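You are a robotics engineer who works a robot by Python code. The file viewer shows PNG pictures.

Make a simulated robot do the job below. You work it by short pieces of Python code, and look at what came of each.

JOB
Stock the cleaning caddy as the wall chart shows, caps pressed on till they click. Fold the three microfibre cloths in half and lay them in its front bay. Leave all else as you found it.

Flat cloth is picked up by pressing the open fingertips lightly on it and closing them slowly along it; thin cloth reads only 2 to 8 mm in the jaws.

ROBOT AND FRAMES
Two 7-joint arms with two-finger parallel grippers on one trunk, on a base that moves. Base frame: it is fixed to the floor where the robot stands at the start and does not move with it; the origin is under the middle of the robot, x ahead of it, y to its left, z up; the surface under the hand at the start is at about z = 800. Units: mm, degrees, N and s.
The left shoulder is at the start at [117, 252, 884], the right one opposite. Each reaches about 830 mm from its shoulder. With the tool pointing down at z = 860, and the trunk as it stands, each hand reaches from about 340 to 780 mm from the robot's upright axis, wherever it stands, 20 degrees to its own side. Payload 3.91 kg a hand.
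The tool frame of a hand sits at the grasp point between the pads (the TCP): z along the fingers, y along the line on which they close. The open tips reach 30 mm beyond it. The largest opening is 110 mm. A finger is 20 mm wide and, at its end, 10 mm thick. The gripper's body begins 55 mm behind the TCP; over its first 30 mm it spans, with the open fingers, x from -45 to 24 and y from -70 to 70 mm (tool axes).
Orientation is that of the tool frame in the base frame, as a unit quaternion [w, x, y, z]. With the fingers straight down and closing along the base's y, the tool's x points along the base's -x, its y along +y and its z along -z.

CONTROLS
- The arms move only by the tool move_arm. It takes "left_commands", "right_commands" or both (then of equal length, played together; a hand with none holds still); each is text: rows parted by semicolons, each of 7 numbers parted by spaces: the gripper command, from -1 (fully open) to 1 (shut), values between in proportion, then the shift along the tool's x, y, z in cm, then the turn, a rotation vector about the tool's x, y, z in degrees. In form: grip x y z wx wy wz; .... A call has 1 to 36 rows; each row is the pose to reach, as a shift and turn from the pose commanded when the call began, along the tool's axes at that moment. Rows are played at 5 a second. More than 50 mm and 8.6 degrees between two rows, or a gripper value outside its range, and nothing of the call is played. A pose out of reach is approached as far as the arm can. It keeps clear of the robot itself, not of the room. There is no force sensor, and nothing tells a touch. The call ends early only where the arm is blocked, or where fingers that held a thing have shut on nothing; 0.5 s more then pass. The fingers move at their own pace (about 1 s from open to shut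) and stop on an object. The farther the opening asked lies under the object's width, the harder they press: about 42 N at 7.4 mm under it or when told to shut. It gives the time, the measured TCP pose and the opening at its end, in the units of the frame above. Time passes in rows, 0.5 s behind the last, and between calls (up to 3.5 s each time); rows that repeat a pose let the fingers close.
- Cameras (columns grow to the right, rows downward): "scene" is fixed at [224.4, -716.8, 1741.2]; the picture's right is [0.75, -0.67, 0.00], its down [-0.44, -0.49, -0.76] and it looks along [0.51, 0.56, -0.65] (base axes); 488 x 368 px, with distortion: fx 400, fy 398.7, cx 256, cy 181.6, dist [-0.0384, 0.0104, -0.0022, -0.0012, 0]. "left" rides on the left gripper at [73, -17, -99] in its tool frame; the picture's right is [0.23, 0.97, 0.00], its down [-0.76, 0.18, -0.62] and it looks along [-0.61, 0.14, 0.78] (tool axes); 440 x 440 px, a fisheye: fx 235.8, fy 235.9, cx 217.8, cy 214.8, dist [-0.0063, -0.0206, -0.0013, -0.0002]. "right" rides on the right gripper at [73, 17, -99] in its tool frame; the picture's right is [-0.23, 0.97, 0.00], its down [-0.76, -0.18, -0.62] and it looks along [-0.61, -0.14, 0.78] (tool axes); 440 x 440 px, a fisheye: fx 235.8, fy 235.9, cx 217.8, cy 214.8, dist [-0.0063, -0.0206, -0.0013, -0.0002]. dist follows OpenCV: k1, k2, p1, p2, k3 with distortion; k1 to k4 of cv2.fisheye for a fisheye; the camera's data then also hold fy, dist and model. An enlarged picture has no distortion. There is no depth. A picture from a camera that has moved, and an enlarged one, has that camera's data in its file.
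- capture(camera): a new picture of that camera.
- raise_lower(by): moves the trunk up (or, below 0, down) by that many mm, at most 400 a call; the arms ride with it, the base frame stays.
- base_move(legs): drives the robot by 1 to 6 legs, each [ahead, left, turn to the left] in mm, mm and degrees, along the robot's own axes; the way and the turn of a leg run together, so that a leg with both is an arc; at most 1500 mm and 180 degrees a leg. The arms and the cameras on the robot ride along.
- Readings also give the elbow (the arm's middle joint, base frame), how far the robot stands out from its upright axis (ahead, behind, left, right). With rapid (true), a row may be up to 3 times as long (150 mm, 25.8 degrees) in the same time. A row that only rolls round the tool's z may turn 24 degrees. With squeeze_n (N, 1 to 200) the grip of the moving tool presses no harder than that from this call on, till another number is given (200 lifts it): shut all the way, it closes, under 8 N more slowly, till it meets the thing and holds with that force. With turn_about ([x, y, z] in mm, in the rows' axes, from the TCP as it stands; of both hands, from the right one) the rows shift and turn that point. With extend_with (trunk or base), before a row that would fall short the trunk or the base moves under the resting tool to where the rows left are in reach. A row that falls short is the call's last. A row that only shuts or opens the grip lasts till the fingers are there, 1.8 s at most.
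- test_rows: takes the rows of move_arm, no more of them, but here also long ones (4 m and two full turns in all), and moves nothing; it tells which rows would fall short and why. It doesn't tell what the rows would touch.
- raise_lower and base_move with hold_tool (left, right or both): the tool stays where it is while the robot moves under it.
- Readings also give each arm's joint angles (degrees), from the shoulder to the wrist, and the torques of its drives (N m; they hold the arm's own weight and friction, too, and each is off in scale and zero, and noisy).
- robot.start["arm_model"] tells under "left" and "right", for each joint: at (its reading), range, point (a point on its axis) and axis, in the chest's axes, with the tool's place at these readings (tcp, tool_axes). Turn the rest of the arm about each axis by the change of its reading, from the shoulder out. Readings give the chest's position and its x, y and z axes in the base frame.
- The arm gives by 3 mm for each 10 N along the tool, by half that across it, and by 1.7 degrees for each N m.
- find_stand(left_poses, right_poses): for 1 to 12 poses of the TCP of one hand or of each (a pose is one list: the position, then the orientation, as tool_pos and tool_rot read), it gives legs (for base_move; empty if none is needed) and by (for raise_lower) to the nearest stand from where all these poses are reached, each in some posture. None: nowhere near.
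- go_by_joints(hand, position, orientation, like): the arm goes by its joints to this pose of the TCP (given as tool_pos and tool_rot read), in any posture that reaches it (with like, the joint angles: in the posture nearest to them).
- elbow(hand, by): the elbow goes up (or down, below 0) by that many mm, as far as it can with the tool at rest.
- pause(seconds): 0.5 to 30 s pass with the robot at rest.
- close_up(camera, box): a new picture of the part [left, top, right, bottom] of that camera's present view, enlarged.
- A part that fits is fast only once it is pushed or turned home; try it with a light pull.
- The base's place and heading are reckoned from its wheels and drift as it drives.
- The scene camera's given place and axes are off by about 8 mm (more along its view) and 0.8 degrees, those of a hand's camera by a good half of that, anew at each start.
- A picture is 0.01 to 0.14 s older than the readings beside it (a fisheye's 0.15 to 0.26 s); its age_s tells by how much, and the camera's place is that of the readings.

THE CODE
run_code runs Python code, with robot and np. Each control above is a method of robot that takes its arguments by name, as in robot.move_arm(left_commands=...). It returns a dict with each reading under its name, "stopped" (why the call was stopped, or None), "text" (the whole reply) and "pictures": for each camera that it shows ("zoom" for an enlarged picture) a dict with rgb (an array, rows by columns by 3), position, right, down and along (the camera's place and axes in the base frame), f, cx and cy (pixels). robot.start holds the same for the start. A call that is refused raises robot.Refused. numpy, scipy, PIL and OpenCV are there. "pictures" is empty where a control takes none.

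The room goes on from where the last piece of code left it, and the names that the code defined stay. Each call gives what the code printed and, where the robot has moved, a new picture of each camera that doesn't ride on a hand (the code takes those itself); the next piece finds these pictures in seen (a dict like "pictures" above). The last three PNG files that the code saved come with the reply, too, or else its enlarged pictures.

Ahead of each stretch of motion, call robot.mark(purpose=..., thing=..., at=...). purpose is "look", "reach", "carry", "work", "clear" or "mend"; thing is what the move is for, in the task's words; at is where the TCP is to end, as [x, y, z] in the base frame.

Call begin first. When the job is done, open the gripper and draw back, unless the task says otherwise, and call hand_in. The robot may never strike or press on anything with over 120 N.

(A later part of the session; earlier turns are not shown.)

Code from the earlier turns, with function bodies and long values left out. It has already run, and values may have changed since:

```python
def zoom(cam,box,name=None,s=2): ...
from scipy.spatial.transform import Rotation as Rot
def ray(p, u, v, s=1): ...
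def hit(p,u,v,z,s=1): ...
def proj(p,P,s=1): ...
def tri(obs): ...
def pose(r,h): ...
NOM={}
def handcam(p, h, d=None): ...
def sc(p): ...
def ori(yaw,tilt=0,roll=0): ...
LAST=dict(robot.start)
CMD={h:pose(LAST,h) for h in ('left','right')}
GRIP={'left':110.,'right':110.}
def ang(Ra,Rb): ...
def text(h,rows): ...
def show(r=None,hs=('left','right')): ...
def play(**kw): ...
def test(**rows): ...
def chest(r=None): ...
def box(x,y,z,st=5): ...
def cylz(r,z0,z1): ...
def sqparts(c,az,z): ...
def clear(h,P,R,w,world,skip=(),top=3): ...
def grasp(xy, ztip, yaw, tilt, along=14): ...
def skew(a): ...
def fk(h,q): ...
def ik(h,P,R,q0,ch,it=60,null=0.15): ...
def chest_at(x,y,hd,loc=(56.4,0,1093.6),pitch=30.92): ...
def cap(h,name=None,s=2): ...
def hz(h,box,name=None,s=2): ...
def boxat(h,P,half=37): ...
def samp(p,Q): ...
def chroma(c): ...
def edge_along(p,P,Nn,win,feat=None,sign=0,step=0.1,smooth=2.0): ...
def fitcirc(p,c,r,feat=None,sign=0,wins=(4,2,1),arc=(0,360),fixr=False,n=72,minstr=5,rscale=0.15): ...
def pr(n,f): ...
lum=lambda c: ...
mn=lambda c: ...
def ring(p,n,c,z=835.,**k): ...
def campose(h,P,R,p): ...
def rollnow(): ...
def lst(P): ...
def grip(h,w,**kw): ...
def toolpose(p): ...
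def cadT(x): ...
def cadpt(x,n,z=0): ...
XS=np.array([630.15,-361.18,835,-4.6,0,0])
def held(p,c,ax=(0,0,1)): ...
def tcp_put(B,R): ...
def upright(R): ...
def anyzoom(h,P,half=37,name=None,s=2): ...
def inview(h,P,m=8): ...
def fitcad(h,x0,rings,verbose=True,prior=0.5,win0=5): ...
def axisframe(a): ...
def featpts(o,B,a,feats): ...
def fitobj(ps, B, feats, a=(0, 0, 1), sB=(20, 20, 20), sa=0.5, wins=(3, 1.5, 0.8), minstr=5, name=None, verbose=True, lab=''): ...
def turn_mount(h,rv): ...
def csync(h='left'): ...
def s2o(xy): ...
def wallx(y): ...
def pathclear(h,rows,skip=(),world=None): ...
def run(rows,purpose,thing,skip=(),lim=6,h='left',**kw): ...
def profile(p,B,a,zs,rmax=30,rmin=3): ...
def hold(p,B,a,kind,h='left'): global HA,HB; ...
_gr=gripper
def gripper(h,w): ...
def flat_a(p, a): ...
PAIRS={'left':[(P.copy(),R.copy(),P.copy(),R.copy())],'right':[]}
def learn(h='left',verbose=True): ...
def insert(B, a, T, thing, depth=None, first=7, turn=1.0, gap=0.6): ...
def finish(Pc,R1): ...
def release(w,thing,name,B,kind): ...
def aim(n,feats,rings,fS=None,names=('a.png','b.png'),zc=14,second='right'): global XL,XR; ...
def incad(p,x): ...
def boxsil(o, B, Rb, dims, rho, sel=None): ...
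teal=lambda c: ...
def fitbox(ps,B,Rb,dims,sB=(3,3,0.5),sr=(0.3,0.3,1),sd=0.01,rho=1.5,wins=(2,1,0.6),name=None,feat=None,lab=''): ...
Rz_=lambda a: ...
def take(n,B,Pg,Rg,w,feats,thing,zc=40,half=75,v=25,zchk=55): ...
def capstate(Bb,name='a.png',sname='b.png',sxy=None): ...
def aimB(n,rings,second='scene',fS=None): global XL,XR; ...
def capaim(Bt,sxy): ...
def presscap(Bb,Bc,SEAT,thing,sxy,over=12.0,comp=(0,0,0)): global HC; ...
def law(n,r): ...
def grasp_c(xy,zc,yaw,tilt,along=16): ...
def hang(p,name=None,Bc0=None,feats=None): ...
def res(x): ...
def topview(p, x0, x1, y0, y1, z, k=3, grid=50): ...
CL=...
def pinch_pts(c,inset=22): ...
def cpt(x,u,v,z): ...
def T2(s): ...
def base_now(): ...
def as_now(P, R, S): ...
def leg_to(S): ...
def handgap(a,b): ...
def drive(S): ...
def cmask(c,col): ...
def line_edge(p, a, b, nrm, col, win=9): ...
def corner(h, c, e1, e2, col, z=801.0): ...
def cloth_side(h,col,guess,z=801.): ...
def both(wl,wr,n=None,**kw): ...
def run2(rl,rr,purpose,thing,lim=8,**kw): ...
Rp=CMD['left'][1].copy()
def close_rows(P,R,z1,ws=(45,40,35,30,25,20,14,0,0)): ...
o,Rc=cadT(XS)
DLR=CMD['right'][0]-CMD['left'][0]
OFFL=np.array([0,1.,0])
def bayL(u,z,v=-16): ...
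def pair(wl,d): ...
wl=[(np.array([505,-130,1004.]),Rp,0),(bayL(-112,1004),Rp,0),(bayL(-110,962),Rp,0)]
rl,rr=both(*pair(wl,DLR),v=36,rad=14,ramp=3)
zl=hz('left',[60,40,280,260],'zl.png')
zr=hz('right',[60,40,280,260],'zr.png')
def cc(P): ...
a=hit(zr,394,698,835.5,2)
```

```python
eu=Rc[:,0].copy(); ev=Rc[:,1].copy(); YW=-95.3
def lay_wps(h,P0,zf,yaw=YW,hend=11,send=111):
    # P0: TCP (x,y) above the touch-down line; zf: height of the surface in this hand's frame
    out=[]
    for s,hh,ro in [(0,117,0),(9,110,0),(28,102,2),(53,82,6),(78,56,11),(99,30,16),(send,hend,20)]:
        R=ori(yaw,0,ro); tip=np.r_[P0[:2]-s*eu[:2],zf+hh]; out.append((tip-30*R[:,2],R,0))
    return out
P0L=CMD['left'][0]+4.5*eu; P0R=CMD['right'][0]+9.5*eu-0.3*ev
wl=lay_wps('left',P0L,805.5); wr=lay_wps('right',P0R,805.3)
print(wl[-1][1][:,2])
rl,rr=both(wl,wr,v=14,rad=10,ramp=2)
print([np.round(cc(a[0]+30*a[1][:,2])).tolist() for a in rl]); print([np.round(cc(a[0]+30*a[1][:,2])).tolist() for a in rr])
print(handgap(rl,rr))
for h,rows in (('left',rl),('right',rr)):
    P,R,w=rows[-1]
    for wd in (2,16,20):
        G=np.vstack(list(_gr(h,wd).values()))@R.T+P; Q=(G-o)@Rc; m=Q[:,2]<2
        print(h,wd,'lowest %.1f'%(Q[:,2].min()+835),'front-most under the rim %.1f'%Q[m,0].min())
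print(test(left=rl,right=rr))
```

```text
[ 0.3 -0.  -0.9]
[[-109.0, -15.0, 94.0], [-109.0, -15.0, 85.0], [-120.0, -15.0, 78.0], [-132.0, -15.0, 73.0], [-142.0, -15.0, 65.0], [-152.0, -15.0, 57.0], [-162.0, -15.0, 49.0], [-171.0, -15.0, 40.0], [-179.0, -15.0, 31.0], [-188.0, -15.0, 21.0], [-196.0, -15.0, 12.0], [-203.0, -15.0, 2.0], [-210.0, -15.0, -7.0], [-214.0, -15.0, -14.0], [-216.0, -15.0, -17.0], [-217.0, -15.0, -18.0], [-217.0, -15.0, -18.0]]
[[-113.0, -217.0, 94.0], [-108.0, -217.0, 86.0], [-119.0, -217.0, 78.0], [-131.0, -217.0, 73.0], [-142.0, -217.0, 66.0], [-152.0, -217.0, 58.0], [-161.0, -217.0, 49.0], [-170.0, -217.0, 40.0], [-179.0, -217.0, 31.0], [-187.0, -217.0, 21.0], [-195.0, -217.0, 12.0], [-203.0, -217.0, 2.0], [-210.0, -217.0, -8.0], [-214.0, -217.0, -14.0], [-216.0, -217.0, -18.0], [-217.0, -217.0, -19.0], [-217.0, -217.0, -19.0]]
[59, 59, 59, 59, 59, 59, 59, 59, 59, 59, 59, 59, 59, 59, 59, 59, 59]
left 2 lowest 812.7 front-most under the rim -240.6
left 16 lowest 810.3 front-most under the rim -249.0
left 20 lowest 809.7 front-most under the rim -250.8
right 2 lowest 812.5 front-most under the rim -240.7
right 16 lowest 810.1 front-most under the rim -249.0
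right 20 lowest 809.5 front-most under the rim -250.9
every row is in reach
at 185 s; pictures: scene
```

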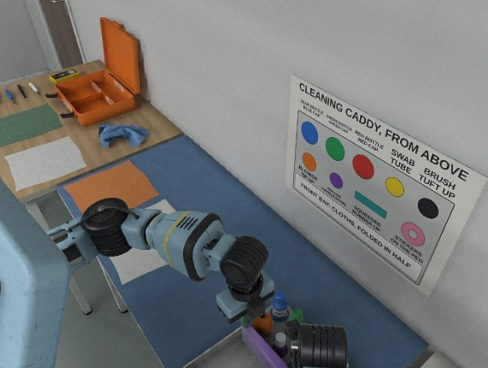

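```python
wl=lay_wps('left',P0L,805.5,send=109); wr=lay_wps('right',P0R,805.3,send=109)
rl,rr=both(wl,wr,v=15,rad=10,ramp=1.5)
r=run2(rl,rr,'carry','purple microfibre cloth')
cap('left','l.png'); cap('right','r.png'); zoom('scene',[150,250,310,368],'s.png',2)
```

```text
16 rows; every row is in reach | clear ([(32, 'blower', 'fing', 0), (61, 'roller', 'fing', 1)], [(56, 'peg', 'fing', 1), (57, 'sq4', 'fing', 1)])
left P [ 404.7 -358.8  845.2] err [-0.1 -0.8  0.5] angerr 0.28 w 2.2 elbow [392.1, -51.9, 1068.0] q [117.6, 11.7, -98.6, 108.7, 64.8, -86.1, 12.1]
right P [ 387.9 -559.2  844.2] err [-0.7 -0.  -0.3] angerr 0.32 w 2.2 elbow [174.9, -822.9, 1055.9] q [112.1, 53.6, -93.6, 127.2, -119.2, 78.8, -15.3]
at 189 s; pictures: scene, l.png, r.png, s.png
```

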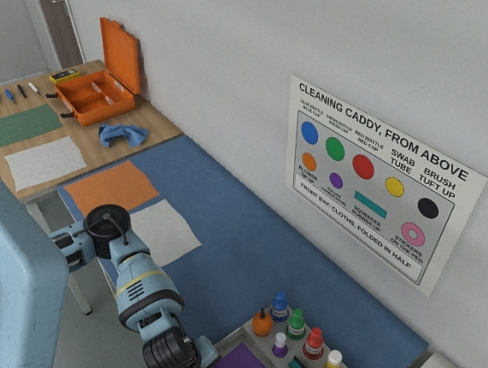

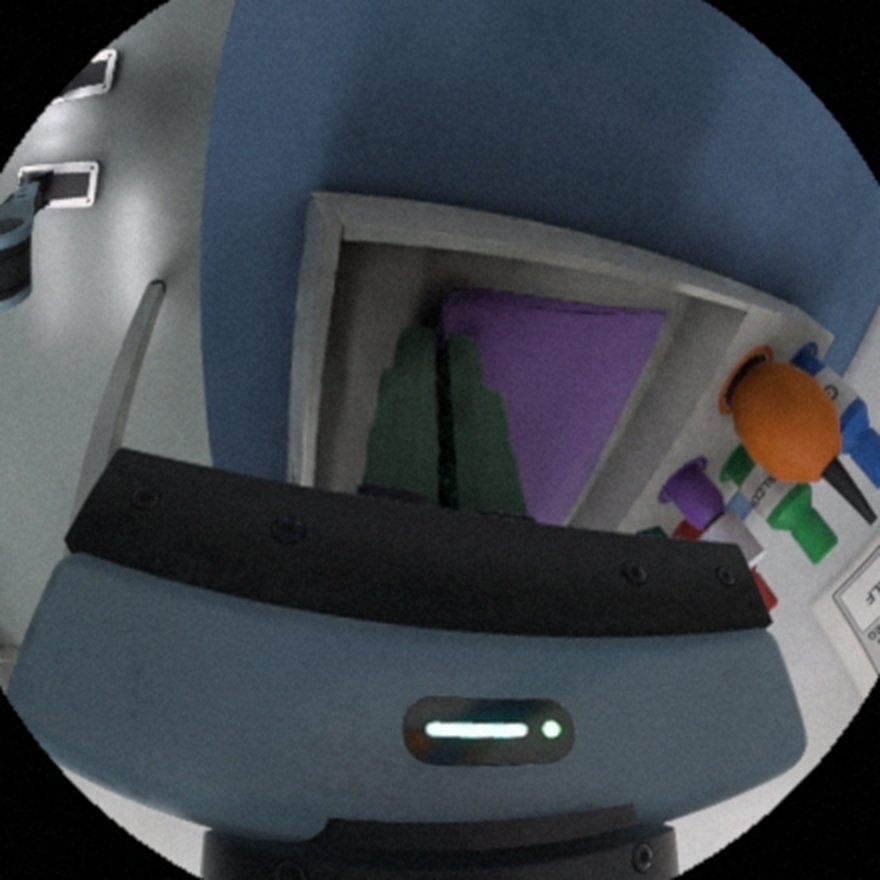

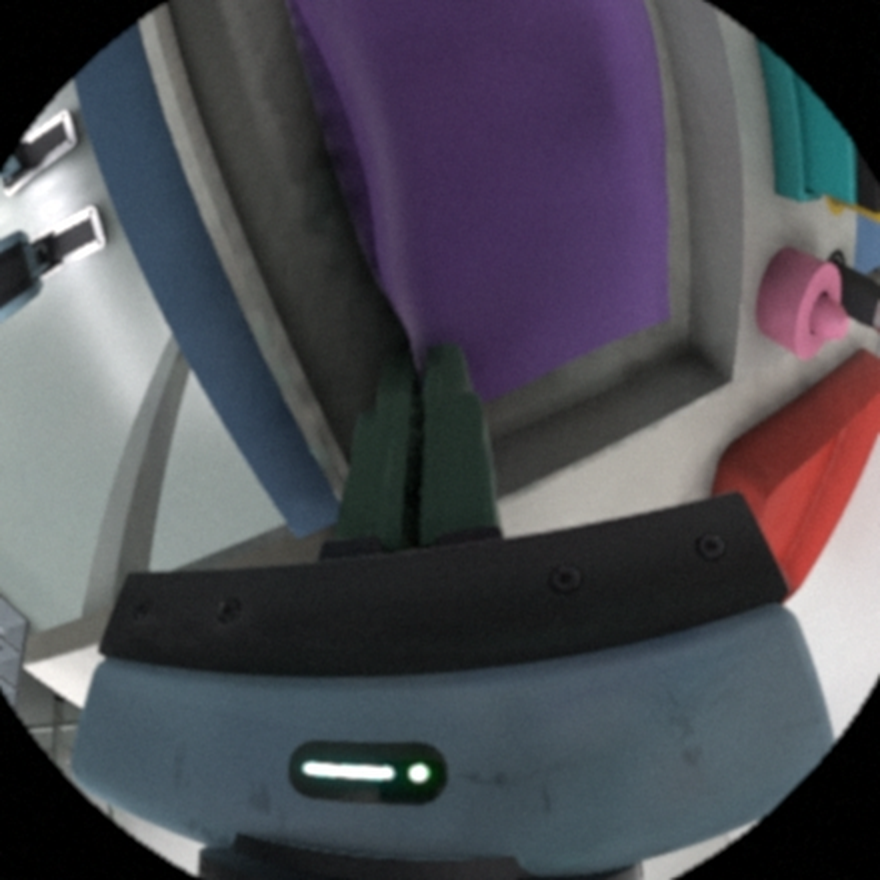

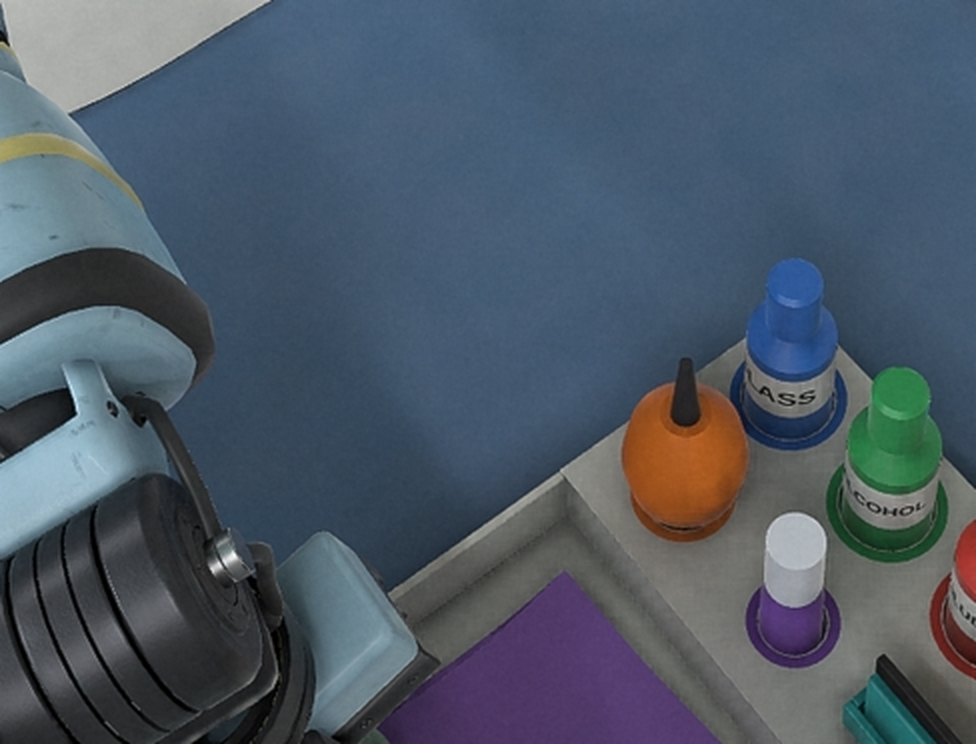

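```python
def q7(P,R):
    q=Rot.from_matrix(R).as_quat(); return lst(P)+[float(q[3]),float(q[0]),float(q[1]),float(q[2])]
for col in ('white','orange'):
    a,b,yw=pinch_pts(CL[col]); print(col,a,b,yw)
    Lp=[q7(np.r_[a,z],ori(yw)) for z in (832,1000)]; Rp_=[q7(np.r_[b,z],ori(yw)) for z in (832,1000)]
    print(' only cloth:',robot.find_stand(left_poses=Lp,right_poses=Rp_)['text'][:300])
    Lp+=[q7(bayL(-110,1004),Rp),q7(*wl[3][:2]),q7(*wl[-1][:2])]; Rp_+=[q7(bayL(-110,1004)+DLR,Rp),q7(*wr[3][:2]),q7(*wr[-1][:2])]
    print(' with bay:',robot.find_stand(left_poses=Lp,right_poses=Rp_)['text'][:300])
```

```text
white [540.3 220.3] [516.8  14.2] -96.4848745732269
 only cloth: legs: [[0.0, 375.0, 0.0]]
by: 0.0
 with bay: legs: None
by: None
orange [558.  492.3] [544.2 289.6] -93.88656205368144
 only cloth: legs: [[0.0, 675.0, 0.0]]
by: 0.0
 with bay: legs: None
by: None
at 189 s; pictures: scene
```

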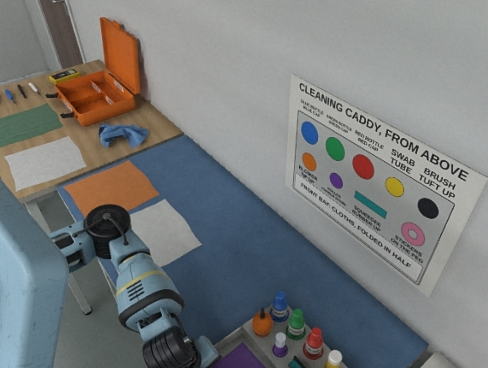

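```python
def out_wps(h,yaw=YW):
    P,R=CMD[h]; tip=P+30*R[:,2]; R2=ori(yaw,0,12)
    return [(P+np.array([0,0,22.]),R,15),(tip+np.array([0,0,70.])+6*eu-30*R2[:,2],R2,30)]
robot.mark(purpose='clear',thing='purple microfibre cloth',at=lst(out_wps('left')[-1][0]))
GRIP['left']=GRIP['right']=15
rl,rr=both(out_wps('left'),out_wps('right'),v=20,rad=10,ramp=1.5)
rl=[(*CMD['left'],15)]+rl; rr=[(*CMD['right'],15)]+rr
r=run2(rl,rr,'clear','purple microfibre cloth')
cap('left','l.png'); cap('right','r.png'); zoom('scene',[150,250,310,368],'s.png',2)
```

```text
8 rows; every row is in reach | clear ([(102, 'blower', 'fing', 6), (123, 'roller', 'fing', 5)], [(107, 'roll', 'fing', 4), (116, 'peg', 'fing', 6)])
left P [ 414.5 -359.5  915.9] err [-0.3 -0.7  0.1] angerr 0.26 w 29.2 elbow [392.9, -47.0, 1101.0] q [122.9, 12.6, -90.0, 103.8, 80.2, -90.5, 3.6]
right P [ 398.4 -560.4  915.2] err [-0.2 -0.4 -0.4] angerr 0.26 w 29.2 elbow [189.9, -815.0, 1093.1] q [121.9, 51.1, -88.9, 120.9, -99.2, 86.7, -22.4]
at 191 s; pictures: scene, l.png, r.png, s.png
```

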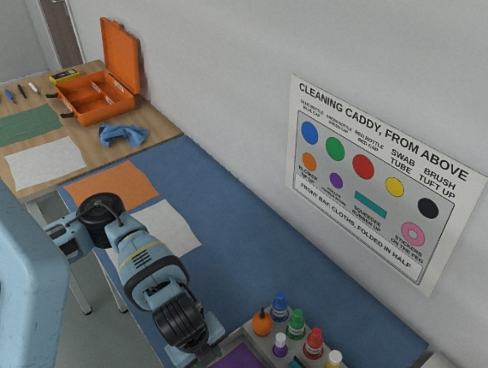

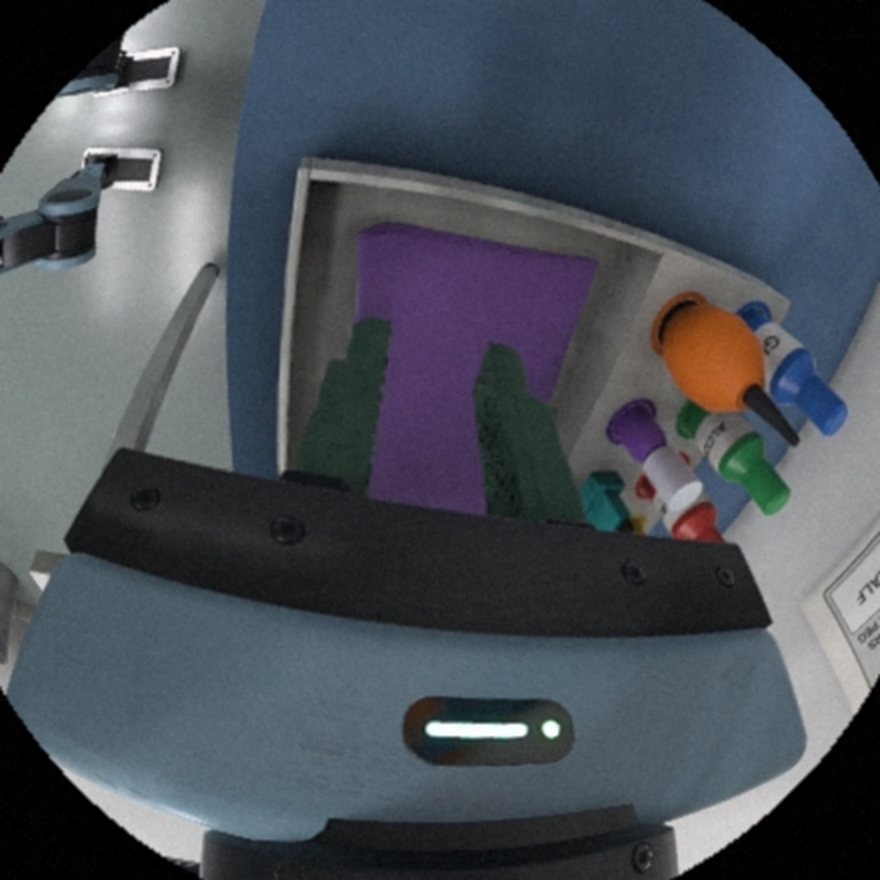

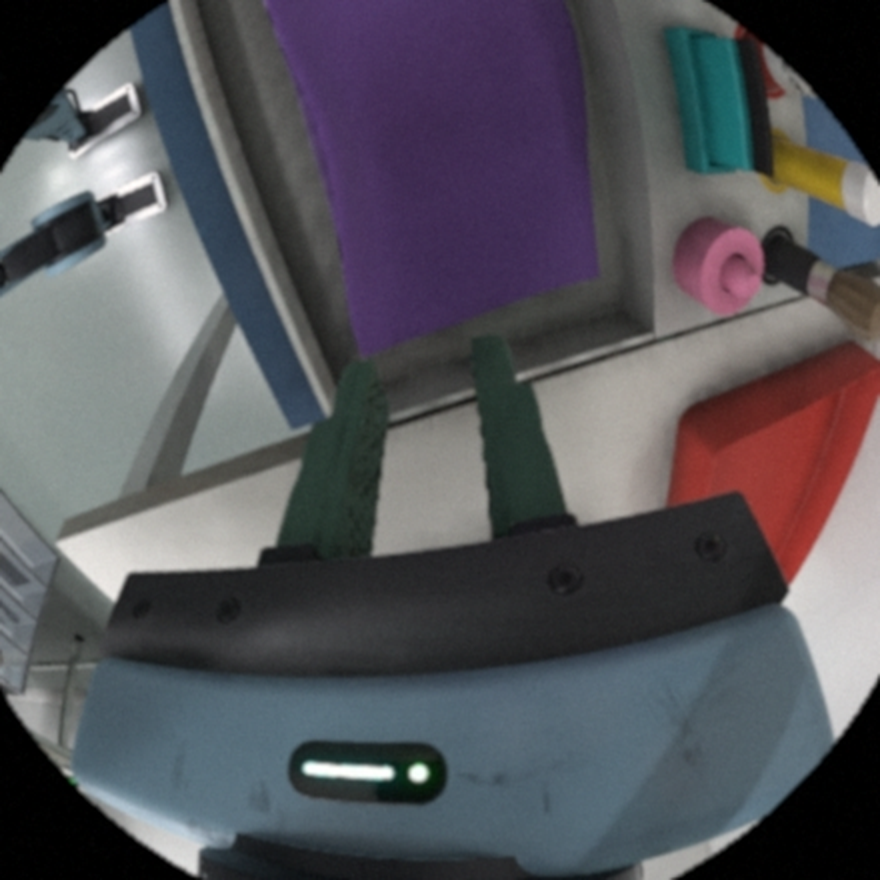

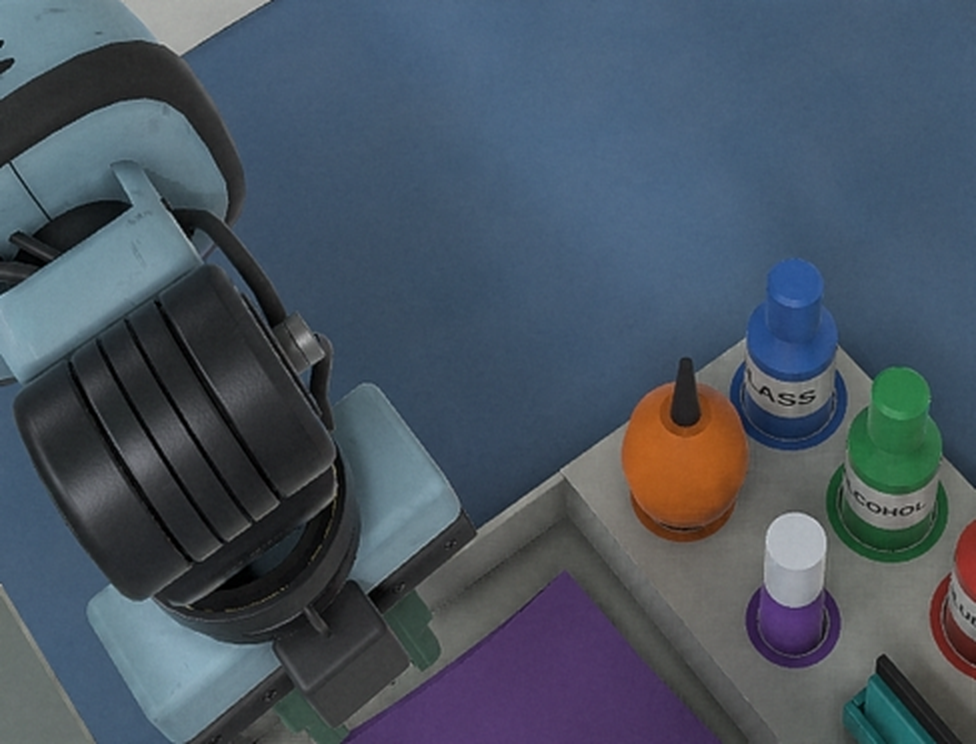

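```python
zl=hz('left',[160,70,320,230],'zl.png'); zr=hz('right',[140,50,330,240],'zr.png'); s1=sc(zoom('scene',[0,150,220,320],'s.png'))
```

```text
at 191 s; pictures: zl.png, zr.png, s.png
```

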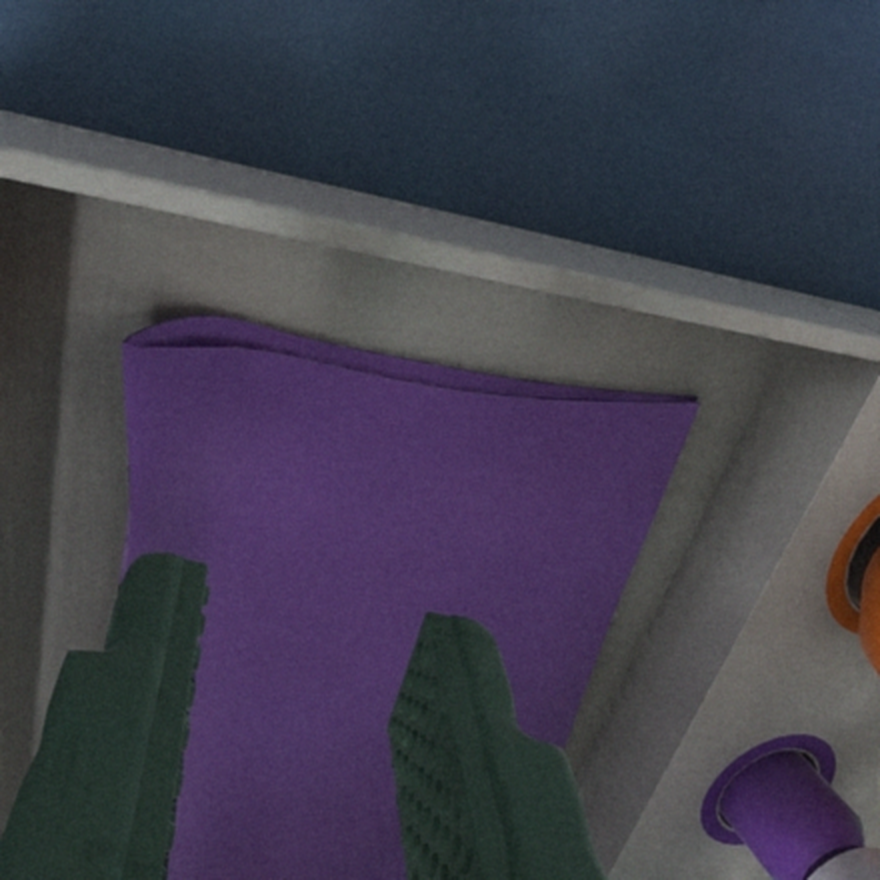

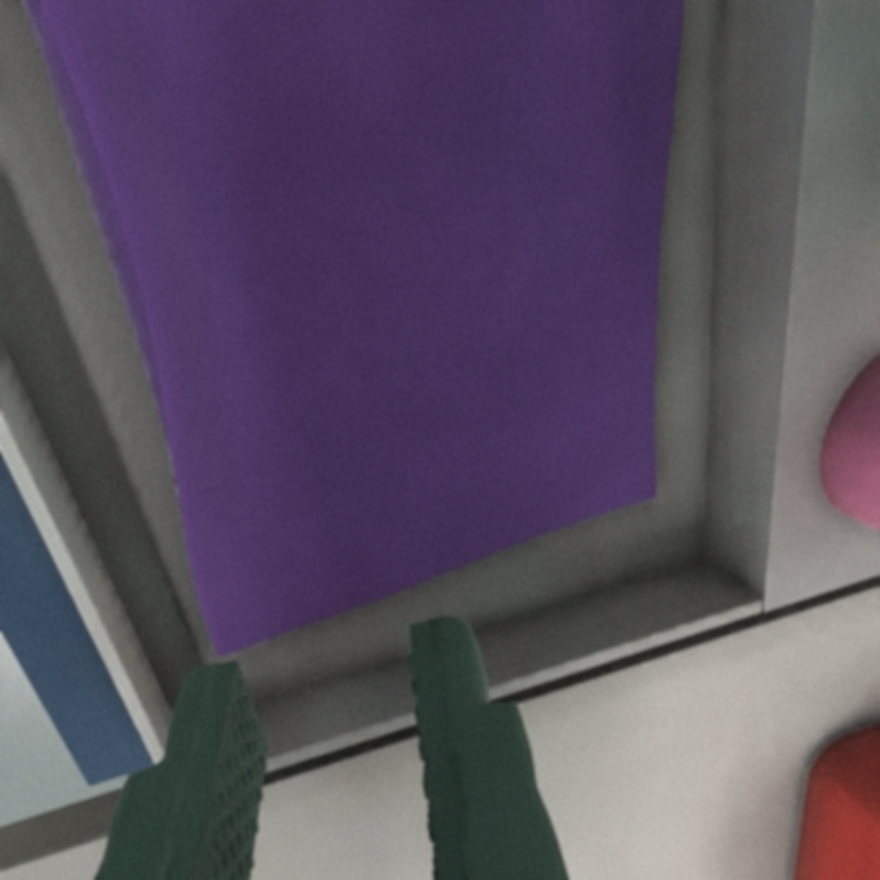

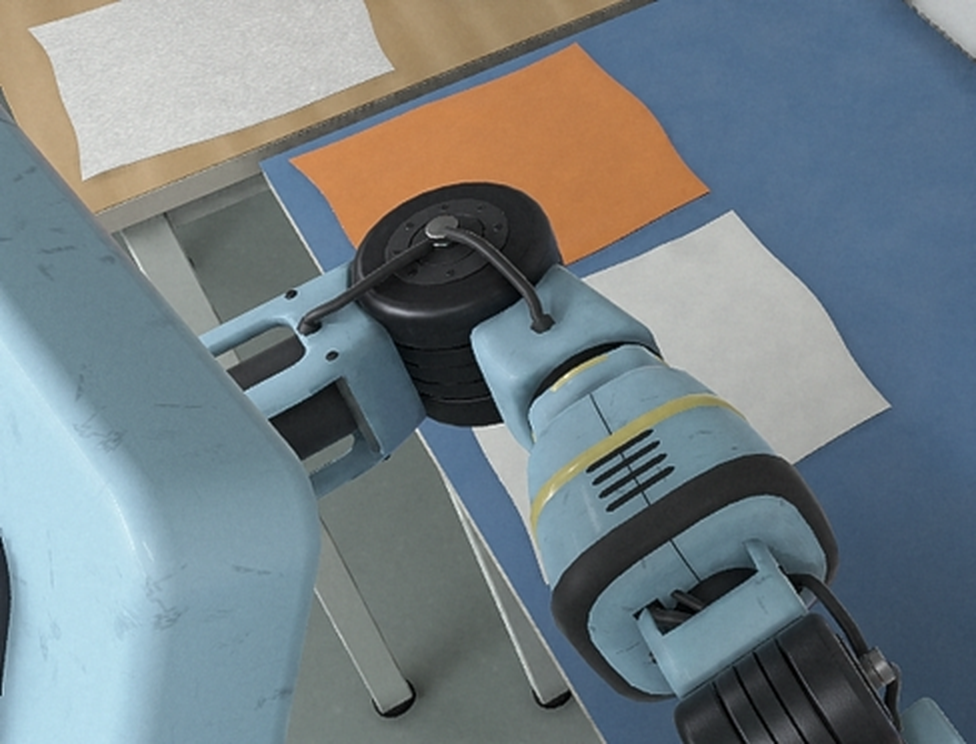

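```python
for z,pts in ((zl,dict(fold=(123,343,809),edge=(698,401,808),bulge=(215,317,806))),(zr,dict(fold=(219,656,809),edge=(655,497,808),edge2=(683,0,808),fold2=(30,0,809),inBR=(763,600,835.5)))):
    for nm,(u,v,zz) in pts.items(): print(z['h'],nm,cc(hit(z,u,v,zz,2)))
for nm,(u,v,zz) in dict(leg1=(395,705,0),leg2=(553,700,0),wFL=(731,210,801),wFR=(890,406,801),oNL=(290,160,801),oFL=(577,43,801),oFR=(710,191,801),sideCorner=(97,213,800)).items(): print(nm,hit(s1,u,v,zz,2))
print(CL); print(LAST['stands out'],LAST['robot x, y, heading'],LAST['chest position'], robot.start['stands out'])
```

```text
left fold [-230.1   -0.   -26. ]
left edge [-109.4    7.7  -27. ]
left bulge [-213.7    6.4  -29. ]
right fold [-233.2 -241.3  -26. ]
right edge [-107.5 -236.1  -27. ]
right edge2 [-101.  -137.2  -27. ]
right fold2 [-222.4 -110.6  -26. ]
right inBR [ -92.1 -260.3    0.5]
leg1 [325.  598.8   0. ]
leg2 [457.8 484.6   0. ]
wFL [666.6 224.2 801. ]
wFR [638.4 -22.8 801. ]
oNL [434.2 520.3 801. ]
oFL [684.8 500.8 801. ]
oFR [666.4 254.6 801. ]
sideCorner [296.3 563.5 800. ]
{'purple': [(392.4, -20.7), (369.6, -269.1), (641.6, -47.7), (619.8, -294.8)], 'white': [(418.1, 257.9), (389.2, 8.4), (667.4, 226.5), (639.5, -23.7)], 'orange': [(435, 525.4), (417.4, 278.5), (684, 503), (668.1, 256.8)]}
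[520.0, 310.0, 350.0, 560.0] [-48.2, -282.1, -7.5] [8.3, -293.6, 1097.8] [510.0, 320.0, 530.0, 410.0]
at 191 s; pictures: none, as the robot has not moved
```

```python
SB=base_now().copy()   # the stand at the bay
S2=SB+[26,275,0]
aL,aR,yw=pinch_pts(CL['white']); Rw=ori(yw)
OFFR=np.array([-4,6.,0])
hl=np.r_[aL,905]+OFFL; hr=np.r_[aR,905]+OFFR
pl=cap('left'); pr_=cap('right')
def simcam(h,pic,P,R):
    q=dict(pic); t,Rm=NOM[h]; q['position']=P+R@t; q['right'],q['down'],q['along']=(R@Rm).T; return q
g=np.c_[np.array(CL['white']),np.full(4,801)]
print(proj(simcam('left',pl,hl,Rw),g[[0,2]],2),proj(simcam('right',pr_,hr,Rw),g[[1,3]],2))
PLn,RLn=as_now(hl,Rw,S2); PRn,RRn=as_now(hr,Rw,S2); print(PLn,PRn)
up=np.array([0,0,12.])
rl,rr=both([((CMD['left'][0]+PLn)/2+up+[-8,0,0],ori(-96,0,4),45),(PLn,RLn,50)],[((CMD['right'][0]+PRn)/2+up+[-8,0,0],ori(-96,0,4),45),(PRn,RRn,50)],v=45,rad=150,ramp=2)
print(len(rl),test(left=rl,right=rr),pathclear('left',rl),pathclear('right',rr),handgap(rl,rr))
print([lst(a[0]) for a in rr])
```

```text
[[181.4 197.1]
 [683.6 311.1]] [[229.1 380.1]
 [700.9 293.4]]
[514.3 -53.7 905. ] [ 486.8 -254.8  905. ]
12 every row is in reach [(97, 'blower', 'fing', 1), (125, 'roller', 'fing', 0), (157, 'blueB', 'body', 2), (335, 'wall', 'body', 10)] [(55, 'blower', 'fing', 6), (80, 'roller', 'fing', 4), (99, 'sq0', 'fing', 3), (101, 'sq1', 'fing', 3), (104, 'sq2', 'fing', 2)] [59, 59, 59, 59, 59, 60, 60, 60, 60, 60, 60, 60]
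[[400.9, -550.1, 916.1], [408.0, -520.3, 917.4], [417.2, -481.4, 919.1], [427.0, -442.5, 919.9], [437.8, -403.6, 919.2], [449.5, -365.4, 917.0], [462.1, -327.3, 913.2], [473.3, -294.5, 909.5], [481.4, -270.8, 906.8], [485.5, -258.6, 905.4], [486.8, -254.8, 905.0], [486.8, -254.8, 905.0]]
at 191 s; pictures: scene
```

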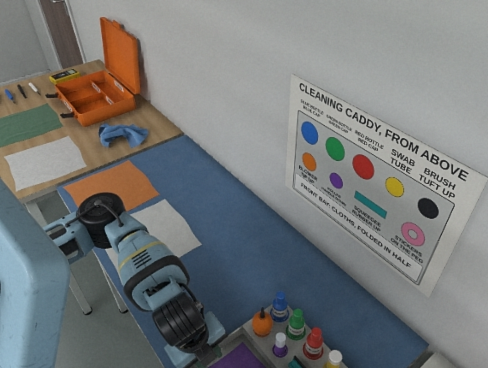

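```python
robot.mark(purpose='reach',thing='white microfibre cloth',at=lst(hl))
r=play(left=rl,right=rr)
if not r.get('stopped'):
    r=drive(S2); print(CMD['left'][0],CMD['right'][0],LAST['left_tool_pos'],LAST['right_tool_pos'])
cap('left','l.png'); cap('right','r.png')
```

```text
left P [513.6 -53.9 905.4] err [-0.7 -0.2  0.4] angerr 0.36 w 48.2 elbow [307.0, 177.0, 1088.1] q [119.7, 54.6, -87.9, 100.9, 89.6, -91.2, -42.5]
right P [ 485.8 -254.9  905.1] err [-1.  -0.1  0.1] angerr 0.11 w 51.2 elbow [324.0, -517.9, 1089.9] q [120.4, -7.3, -88.8, 64.5, -90.7, 91.1, -19.6]
base [-14.8 -14.9  -7.4] None
left P [539.9 219.  905.5] err [-7.5  4.5  0.5] angerr 0.43 w 48.2 elbow [333.0, 449.0, 1088.1] q [119.7, 54.6, -87.9, 101.0, 89.5, -91.3, -42.4]
right P [513.6  17.9 905.3] err [-6.7  4.6  0.3] angerr 0.35 w 51.2 elbow [353.0, -246.0, 1090.0] q [120.4, -7.2, -88.8, 64.6, -90.8, 91.0, -19.5]
[547.4 214.5 905. ] [520.3  13.3 905. ] [539.9, 219.0, 905.5] [513.6, 17.9, 905.3]
at 197 s; pictures: scene, l.png, r.png
```

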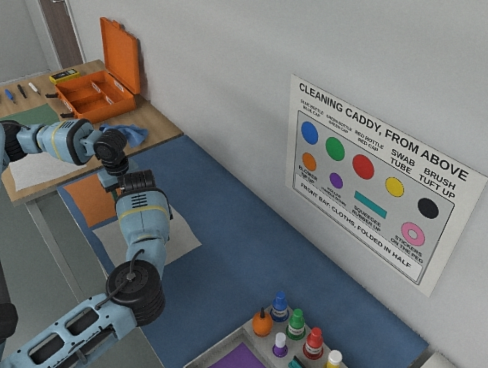

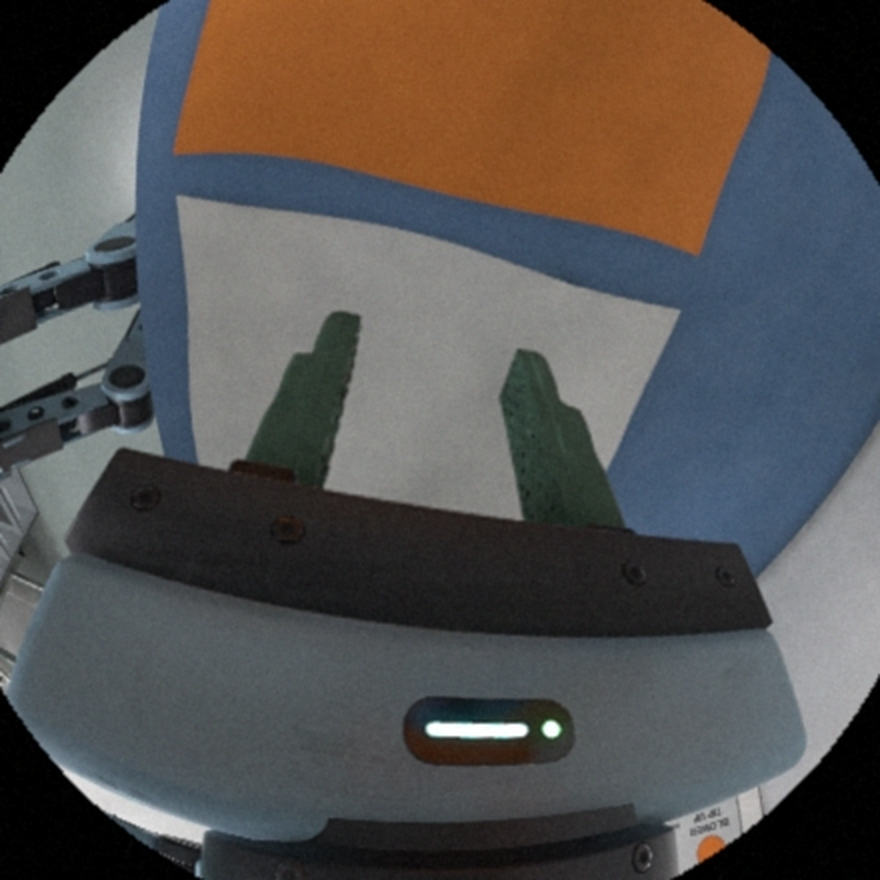

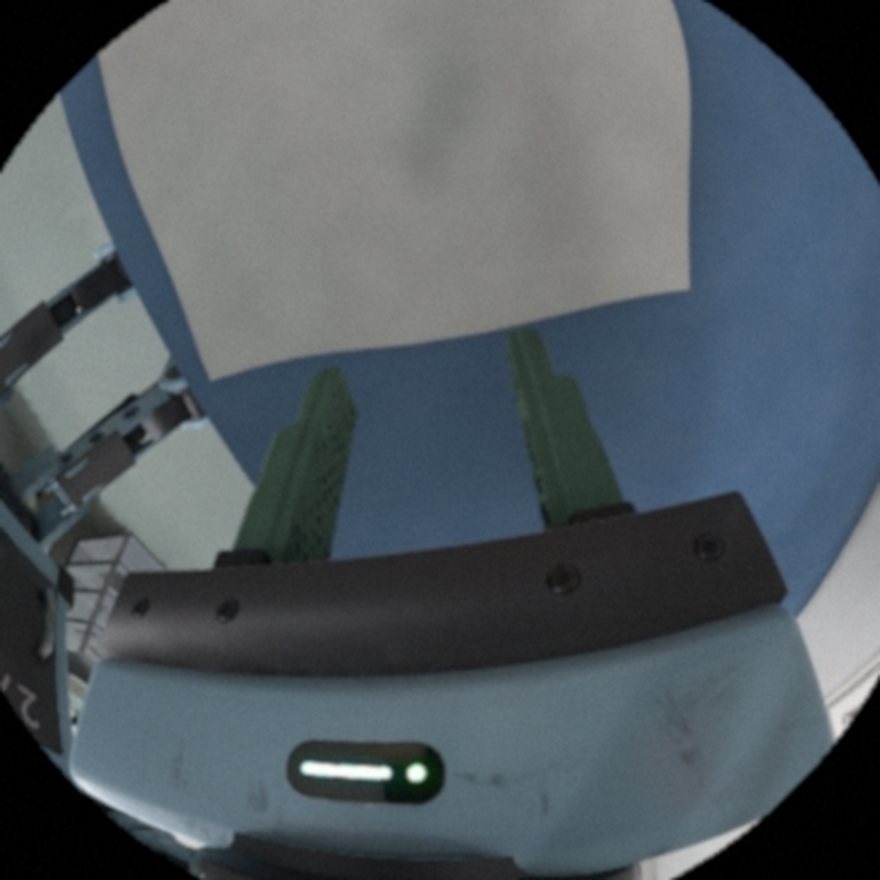

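```python
print(CMD['left'][0],CMD['right'][0])
# carry the commanded pose along with the tool's own readings
for h,e in (('left',np.array([-0.7,-0.2,0.4])),('right',np.array([-1,-0.1,0.1]))):
    P,R=pose(LAST,h); CMD[h]=(P-e,CMD[h][1]); PAIRS[h][:]=[]
def side(h,col,guess,z=802.):
    s=cloth_side(h,col,guess,z)
    if s is None: return None
    a,b,oc,k=s
    p=handcam(cap(h),h); m=(a+b)/2; e=(b-a)/np.linalg.norm(b-a); n=np.cross([0,0,1.],e)*(1 if h=='left' else -1)
    E=line_edge(p,m-25*e,m+25*e,n,col,12)
    off=np.median((E-m)@n) if len(E)>5 else np.nan
    print(h,'mid',m,'edge bulge %.1f (%d pts)'%(off,len(E)),'yaw %.1f'%(np.degrees(np.arctan2(e[1],e[0]))-90),'tool',p['P'])
    return m,n,off,p['P']
gl=np.array(CL['white'])+[-1,-1]; gr_=np.array(CL['white'])+[-11,4]
sl=side('left','white',gl); sr=side('right','white',gr_)
```

```text
[547.4 214.5 905. ] [520.3  13.3 905. ]
left corners [416.5 256.6 802. ] [666.5 225.5 802. ] length 251.9 (known 251.3) -> cloth z 802.5
left mid [541.5 241.1 802. ] edge bulge -2.1 (40 pts) yaw -97.1 tool [539.3 219.7 905.4]
right corners [386.   13.8 802. ] [635.2 -15.2 802. ] length 250.9 (known 252.3) -> cloth z 800.9
right mid [510.6  -0.7 802. ] edge bulge 5.9 (40 pts) yaw -96.6 tool [514.3  19.  905.2]
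at 197 s; pictures: 773_zoom.png, 776_zoom.png, 778_zoom.png
```

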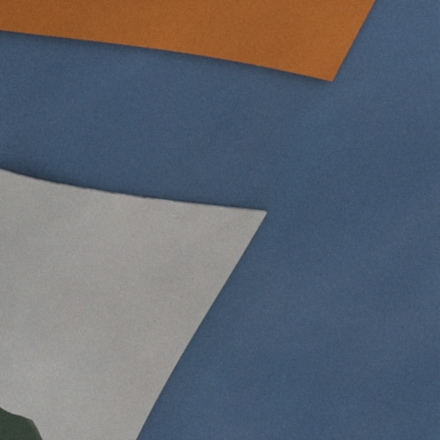

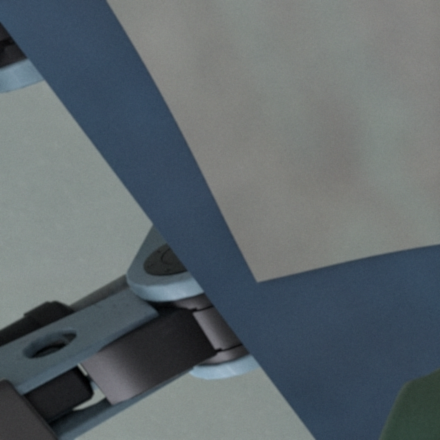

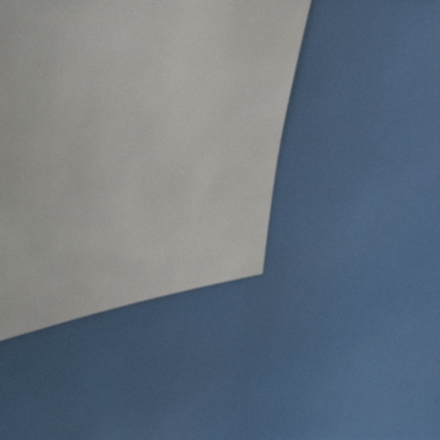

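```python
def pinch(sl,sr,Rw,thing,inl=23,inr=21,zl_=830.8,zr_=830.3):
    tl=CMD['left'][0]+(sl[0]-inl*sl[1]-sl[3]); tr=CMD['right'][0]+(sr[0]-inr*sr[1]-sr[3]); tl[2]=zl_; tr[2]=zr_
    print('targets',tl,tr,'apart %.1f'%np.linalg.norm(tl-tr))
    rl,rr=both([(tl+[0,0,30],Rw,50),(tl,Rw,50)],[(tr+[0,0,30],Rw,50),(tr,Rw,50)],v=20,rad=20,ramp=2.5)
    r=run2(rl,rr,'reach',thing)
    if r is None or r.get('stopped'): return
    el=LAST['left_tool_pos'][2]-zl_; er=LAST['right_tool_pos'][2]-zr_; print('press',el,er)
    if min(el,er)<1.5 or max(el,er)>6: print('check the touch'); return
    r=play(left=close_rows(tl,Rw,LAST['left_tool_pos'][2]-2.6,ws=(45,40,35,30,25,20,14,0)),right=close_rows(tr,Rw,LAST['right_tool_pos'][2]-2.6,ws=(45,40,35,30,25,20,14,0)))
    return r
Rw=ori(-96.9)
r=pinch(sl,sr,Rw,'white microfibre cloth')
cap('left','l.png'); cap('right','r.png')
```

```text
targets [540.  217.8 830.8] [513.3  19.2 830.3] apart 200.4
8 rows; every row is in reach | clear ([(334, 'wall', 'body', 0)], [(341, 'wall', 'body', 0)])
left P [539.7 218.9 833.8] err [-0.3  1.1  3. ] angerr 0.36 w 48.2 elbow [334.0, 446.0, 1057.0] q [112.0, 53.7, -89.8, 99.7, 83.6, -84.2, -43.0]
right P [513.1  19.9 833.4] err [-0.2  0.7  3.1] angerr 0.36 w 49.6 elbow [351.1, -240.0, 1051.0] q [114.0, -8.0, -93.1, 62.6, -94.8, 85.4, -19.8]
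press 3.0 3.1000000000000227
left P [539.5 218.4 833.8] err [-0.5  0.6  2.6] angerr 0.63 w 2.2 elbow [333.0, 447.1, 1057.0] q [111.9, 53.9, -89.7, 99.9, 83.5, -83.9, -42.9]
right P [511.5  20.1 833.3] err [-1.8  0.9  2.5] angerr 0.30 w 0.0 elbow [351.1, -241.1, 1050.9] q [114.0, -7.9, -93.0, 63.0, -94.8, 85.3, -19.4]
at 203 s; pictures: scene, l.png, r.png
```

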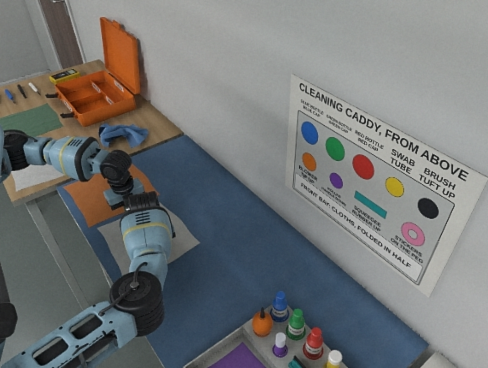

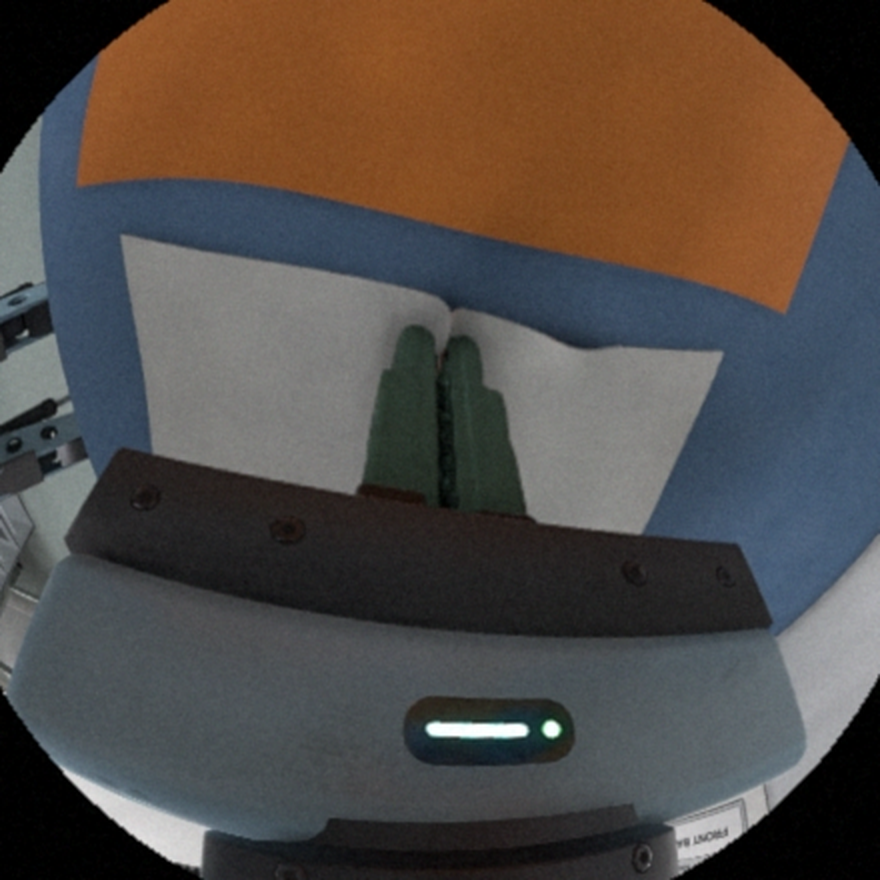

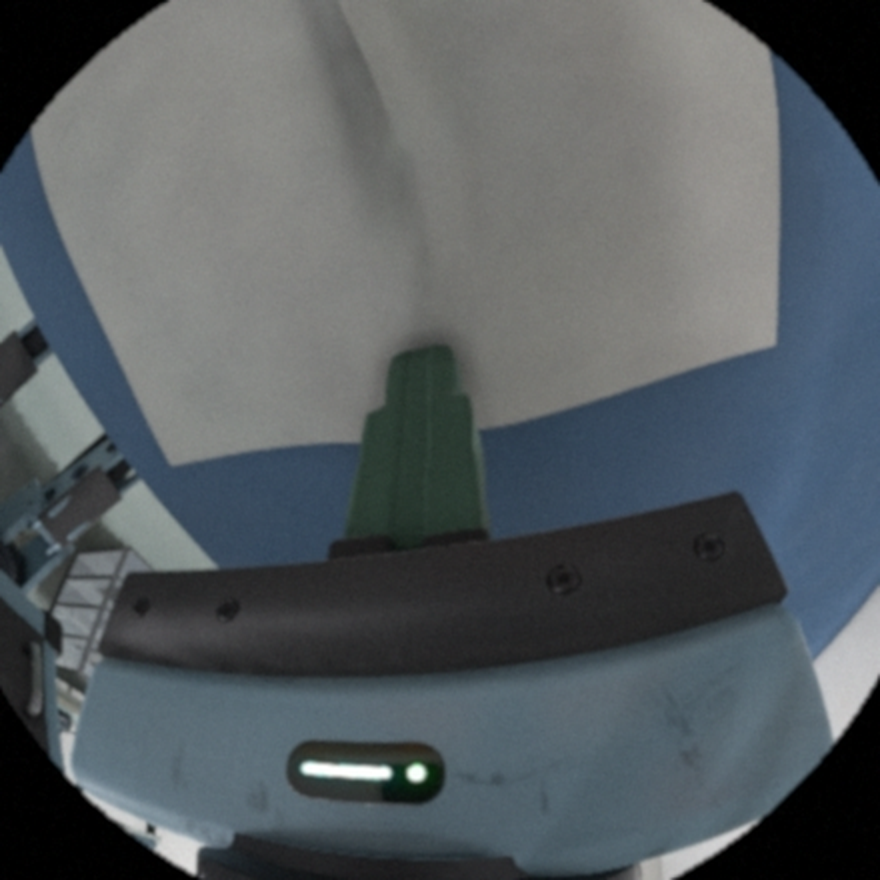

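```python
zr=hz('right',[120,60,320,260],'zr.png'); s1=sc(zoom('scene',[80,180,220,295],'s.png'))
g2=gr_.copy(); g2[1]=[392,13]; g2[3]=[632,-15]
s=cloth_side('right','white',g2,801.5); print((s[0]+s[1])/2, LAST['right_tool_pos'],LAST['right_tool_rot'],LAST['left_tool_rot'])
print(np.degrees(Rot.from_matrix(pose(LAST,'right')[1]@Rw.T).as_rotvec()))
print(robot.start['text'][:200])
```

```text
right corners [394.7  17.  801.5] [636.   -5.5 801.5] length 242.4 (known 241.6) -> cloth z 801.9
[515.3   5.8 801.5] [511.5, 20.1, 833.3] [0.001, 0.747, 0.665, -0.001] [0.004, 0.747, 0.665, 0.003]
[-0.2  0.   0.3]
time_s: 0.0
left_tool_pos: [444.1, 371.0, 1068.9]
left_tool_rot: [0.002, -0.003, 1.0, -0.002]
left_grip_width: 110.0
left_joint angles: [36.2, 139.9, 30.7, 85.2, 140.9, -107.3, 21.0]
left_joint torque
at 203 s; pictures: zr.png, s.png
```

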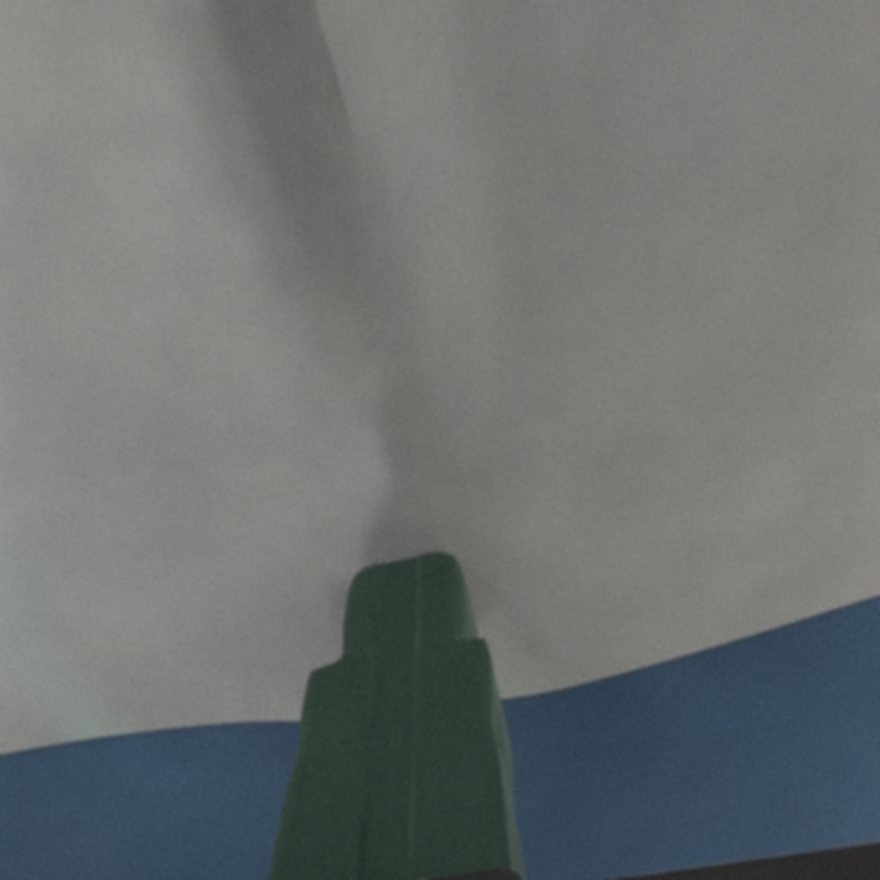

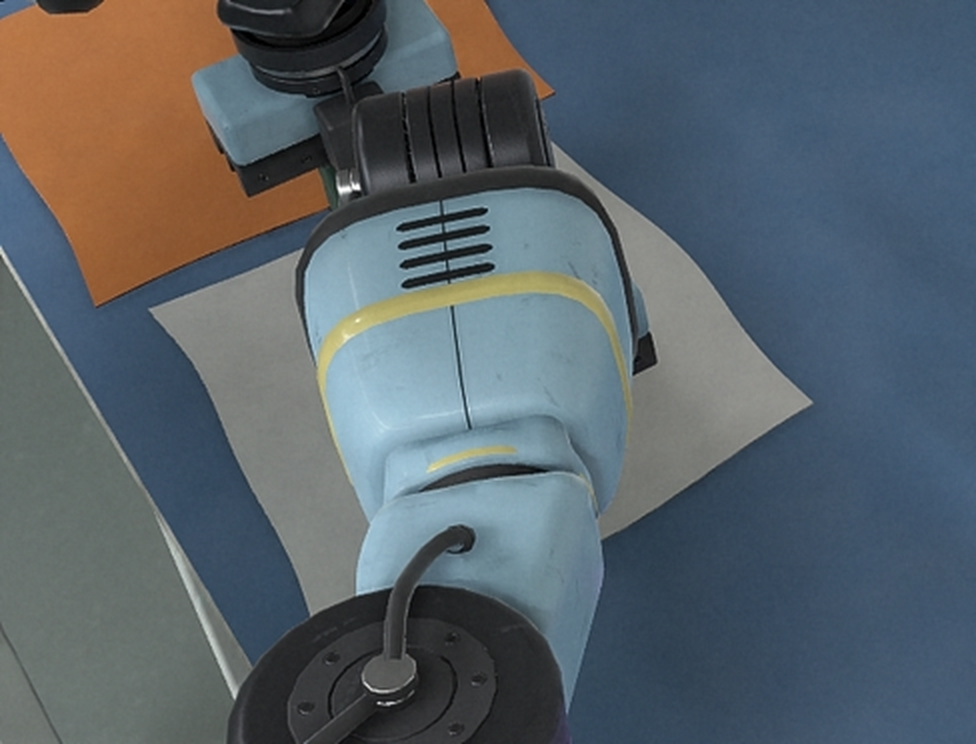

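```python
P=CMD['right'][0].copy(); Rw2=ori(-96.2,0,-0.3)
robot.mark(purpose='mend',thing='white microfibre cloth',at=[516.5,19.5,843])
rr=[(P+[0,0,7],Rw,0),(np.array([515,19.4,842.]),Rw2,0),(np.array([516.5,19.5,843.]),Rw2,54)]
r=play(right=rr)
s=cloth_side('right','white',g2,801.5); print((s[0]+s[1])/2, LAST['right_tool_pos'])
print(np.degrees(Rot.from_matrix(pose(LAST,'right')[1]@Rw2.T).as_rotvec()))
cap('right','r.png'); zr=hz('right',[120,60,320,260],'zr.png')
```

```text
right P [515.1  20.1 843.2] err [-1.4  0.6  0.2] angerr 0.50 w 53.8 elbow [351.0, -240.1, 1057.0] q [114.9, -8.1, -92.4, 62.3, -94.2, 86.1, -20.9]
right corners [393.9  17.4 801.5] [635.8  -5.6 801.5] length 243.0 (known 241.6) -> cloth z 802.3
[514.9   5.9 801.5] [515.1, 20.1, 843.2]
[-0.2 -0.3  0.4]
at 204 s; pictures: scene, r.png, zr.png
```

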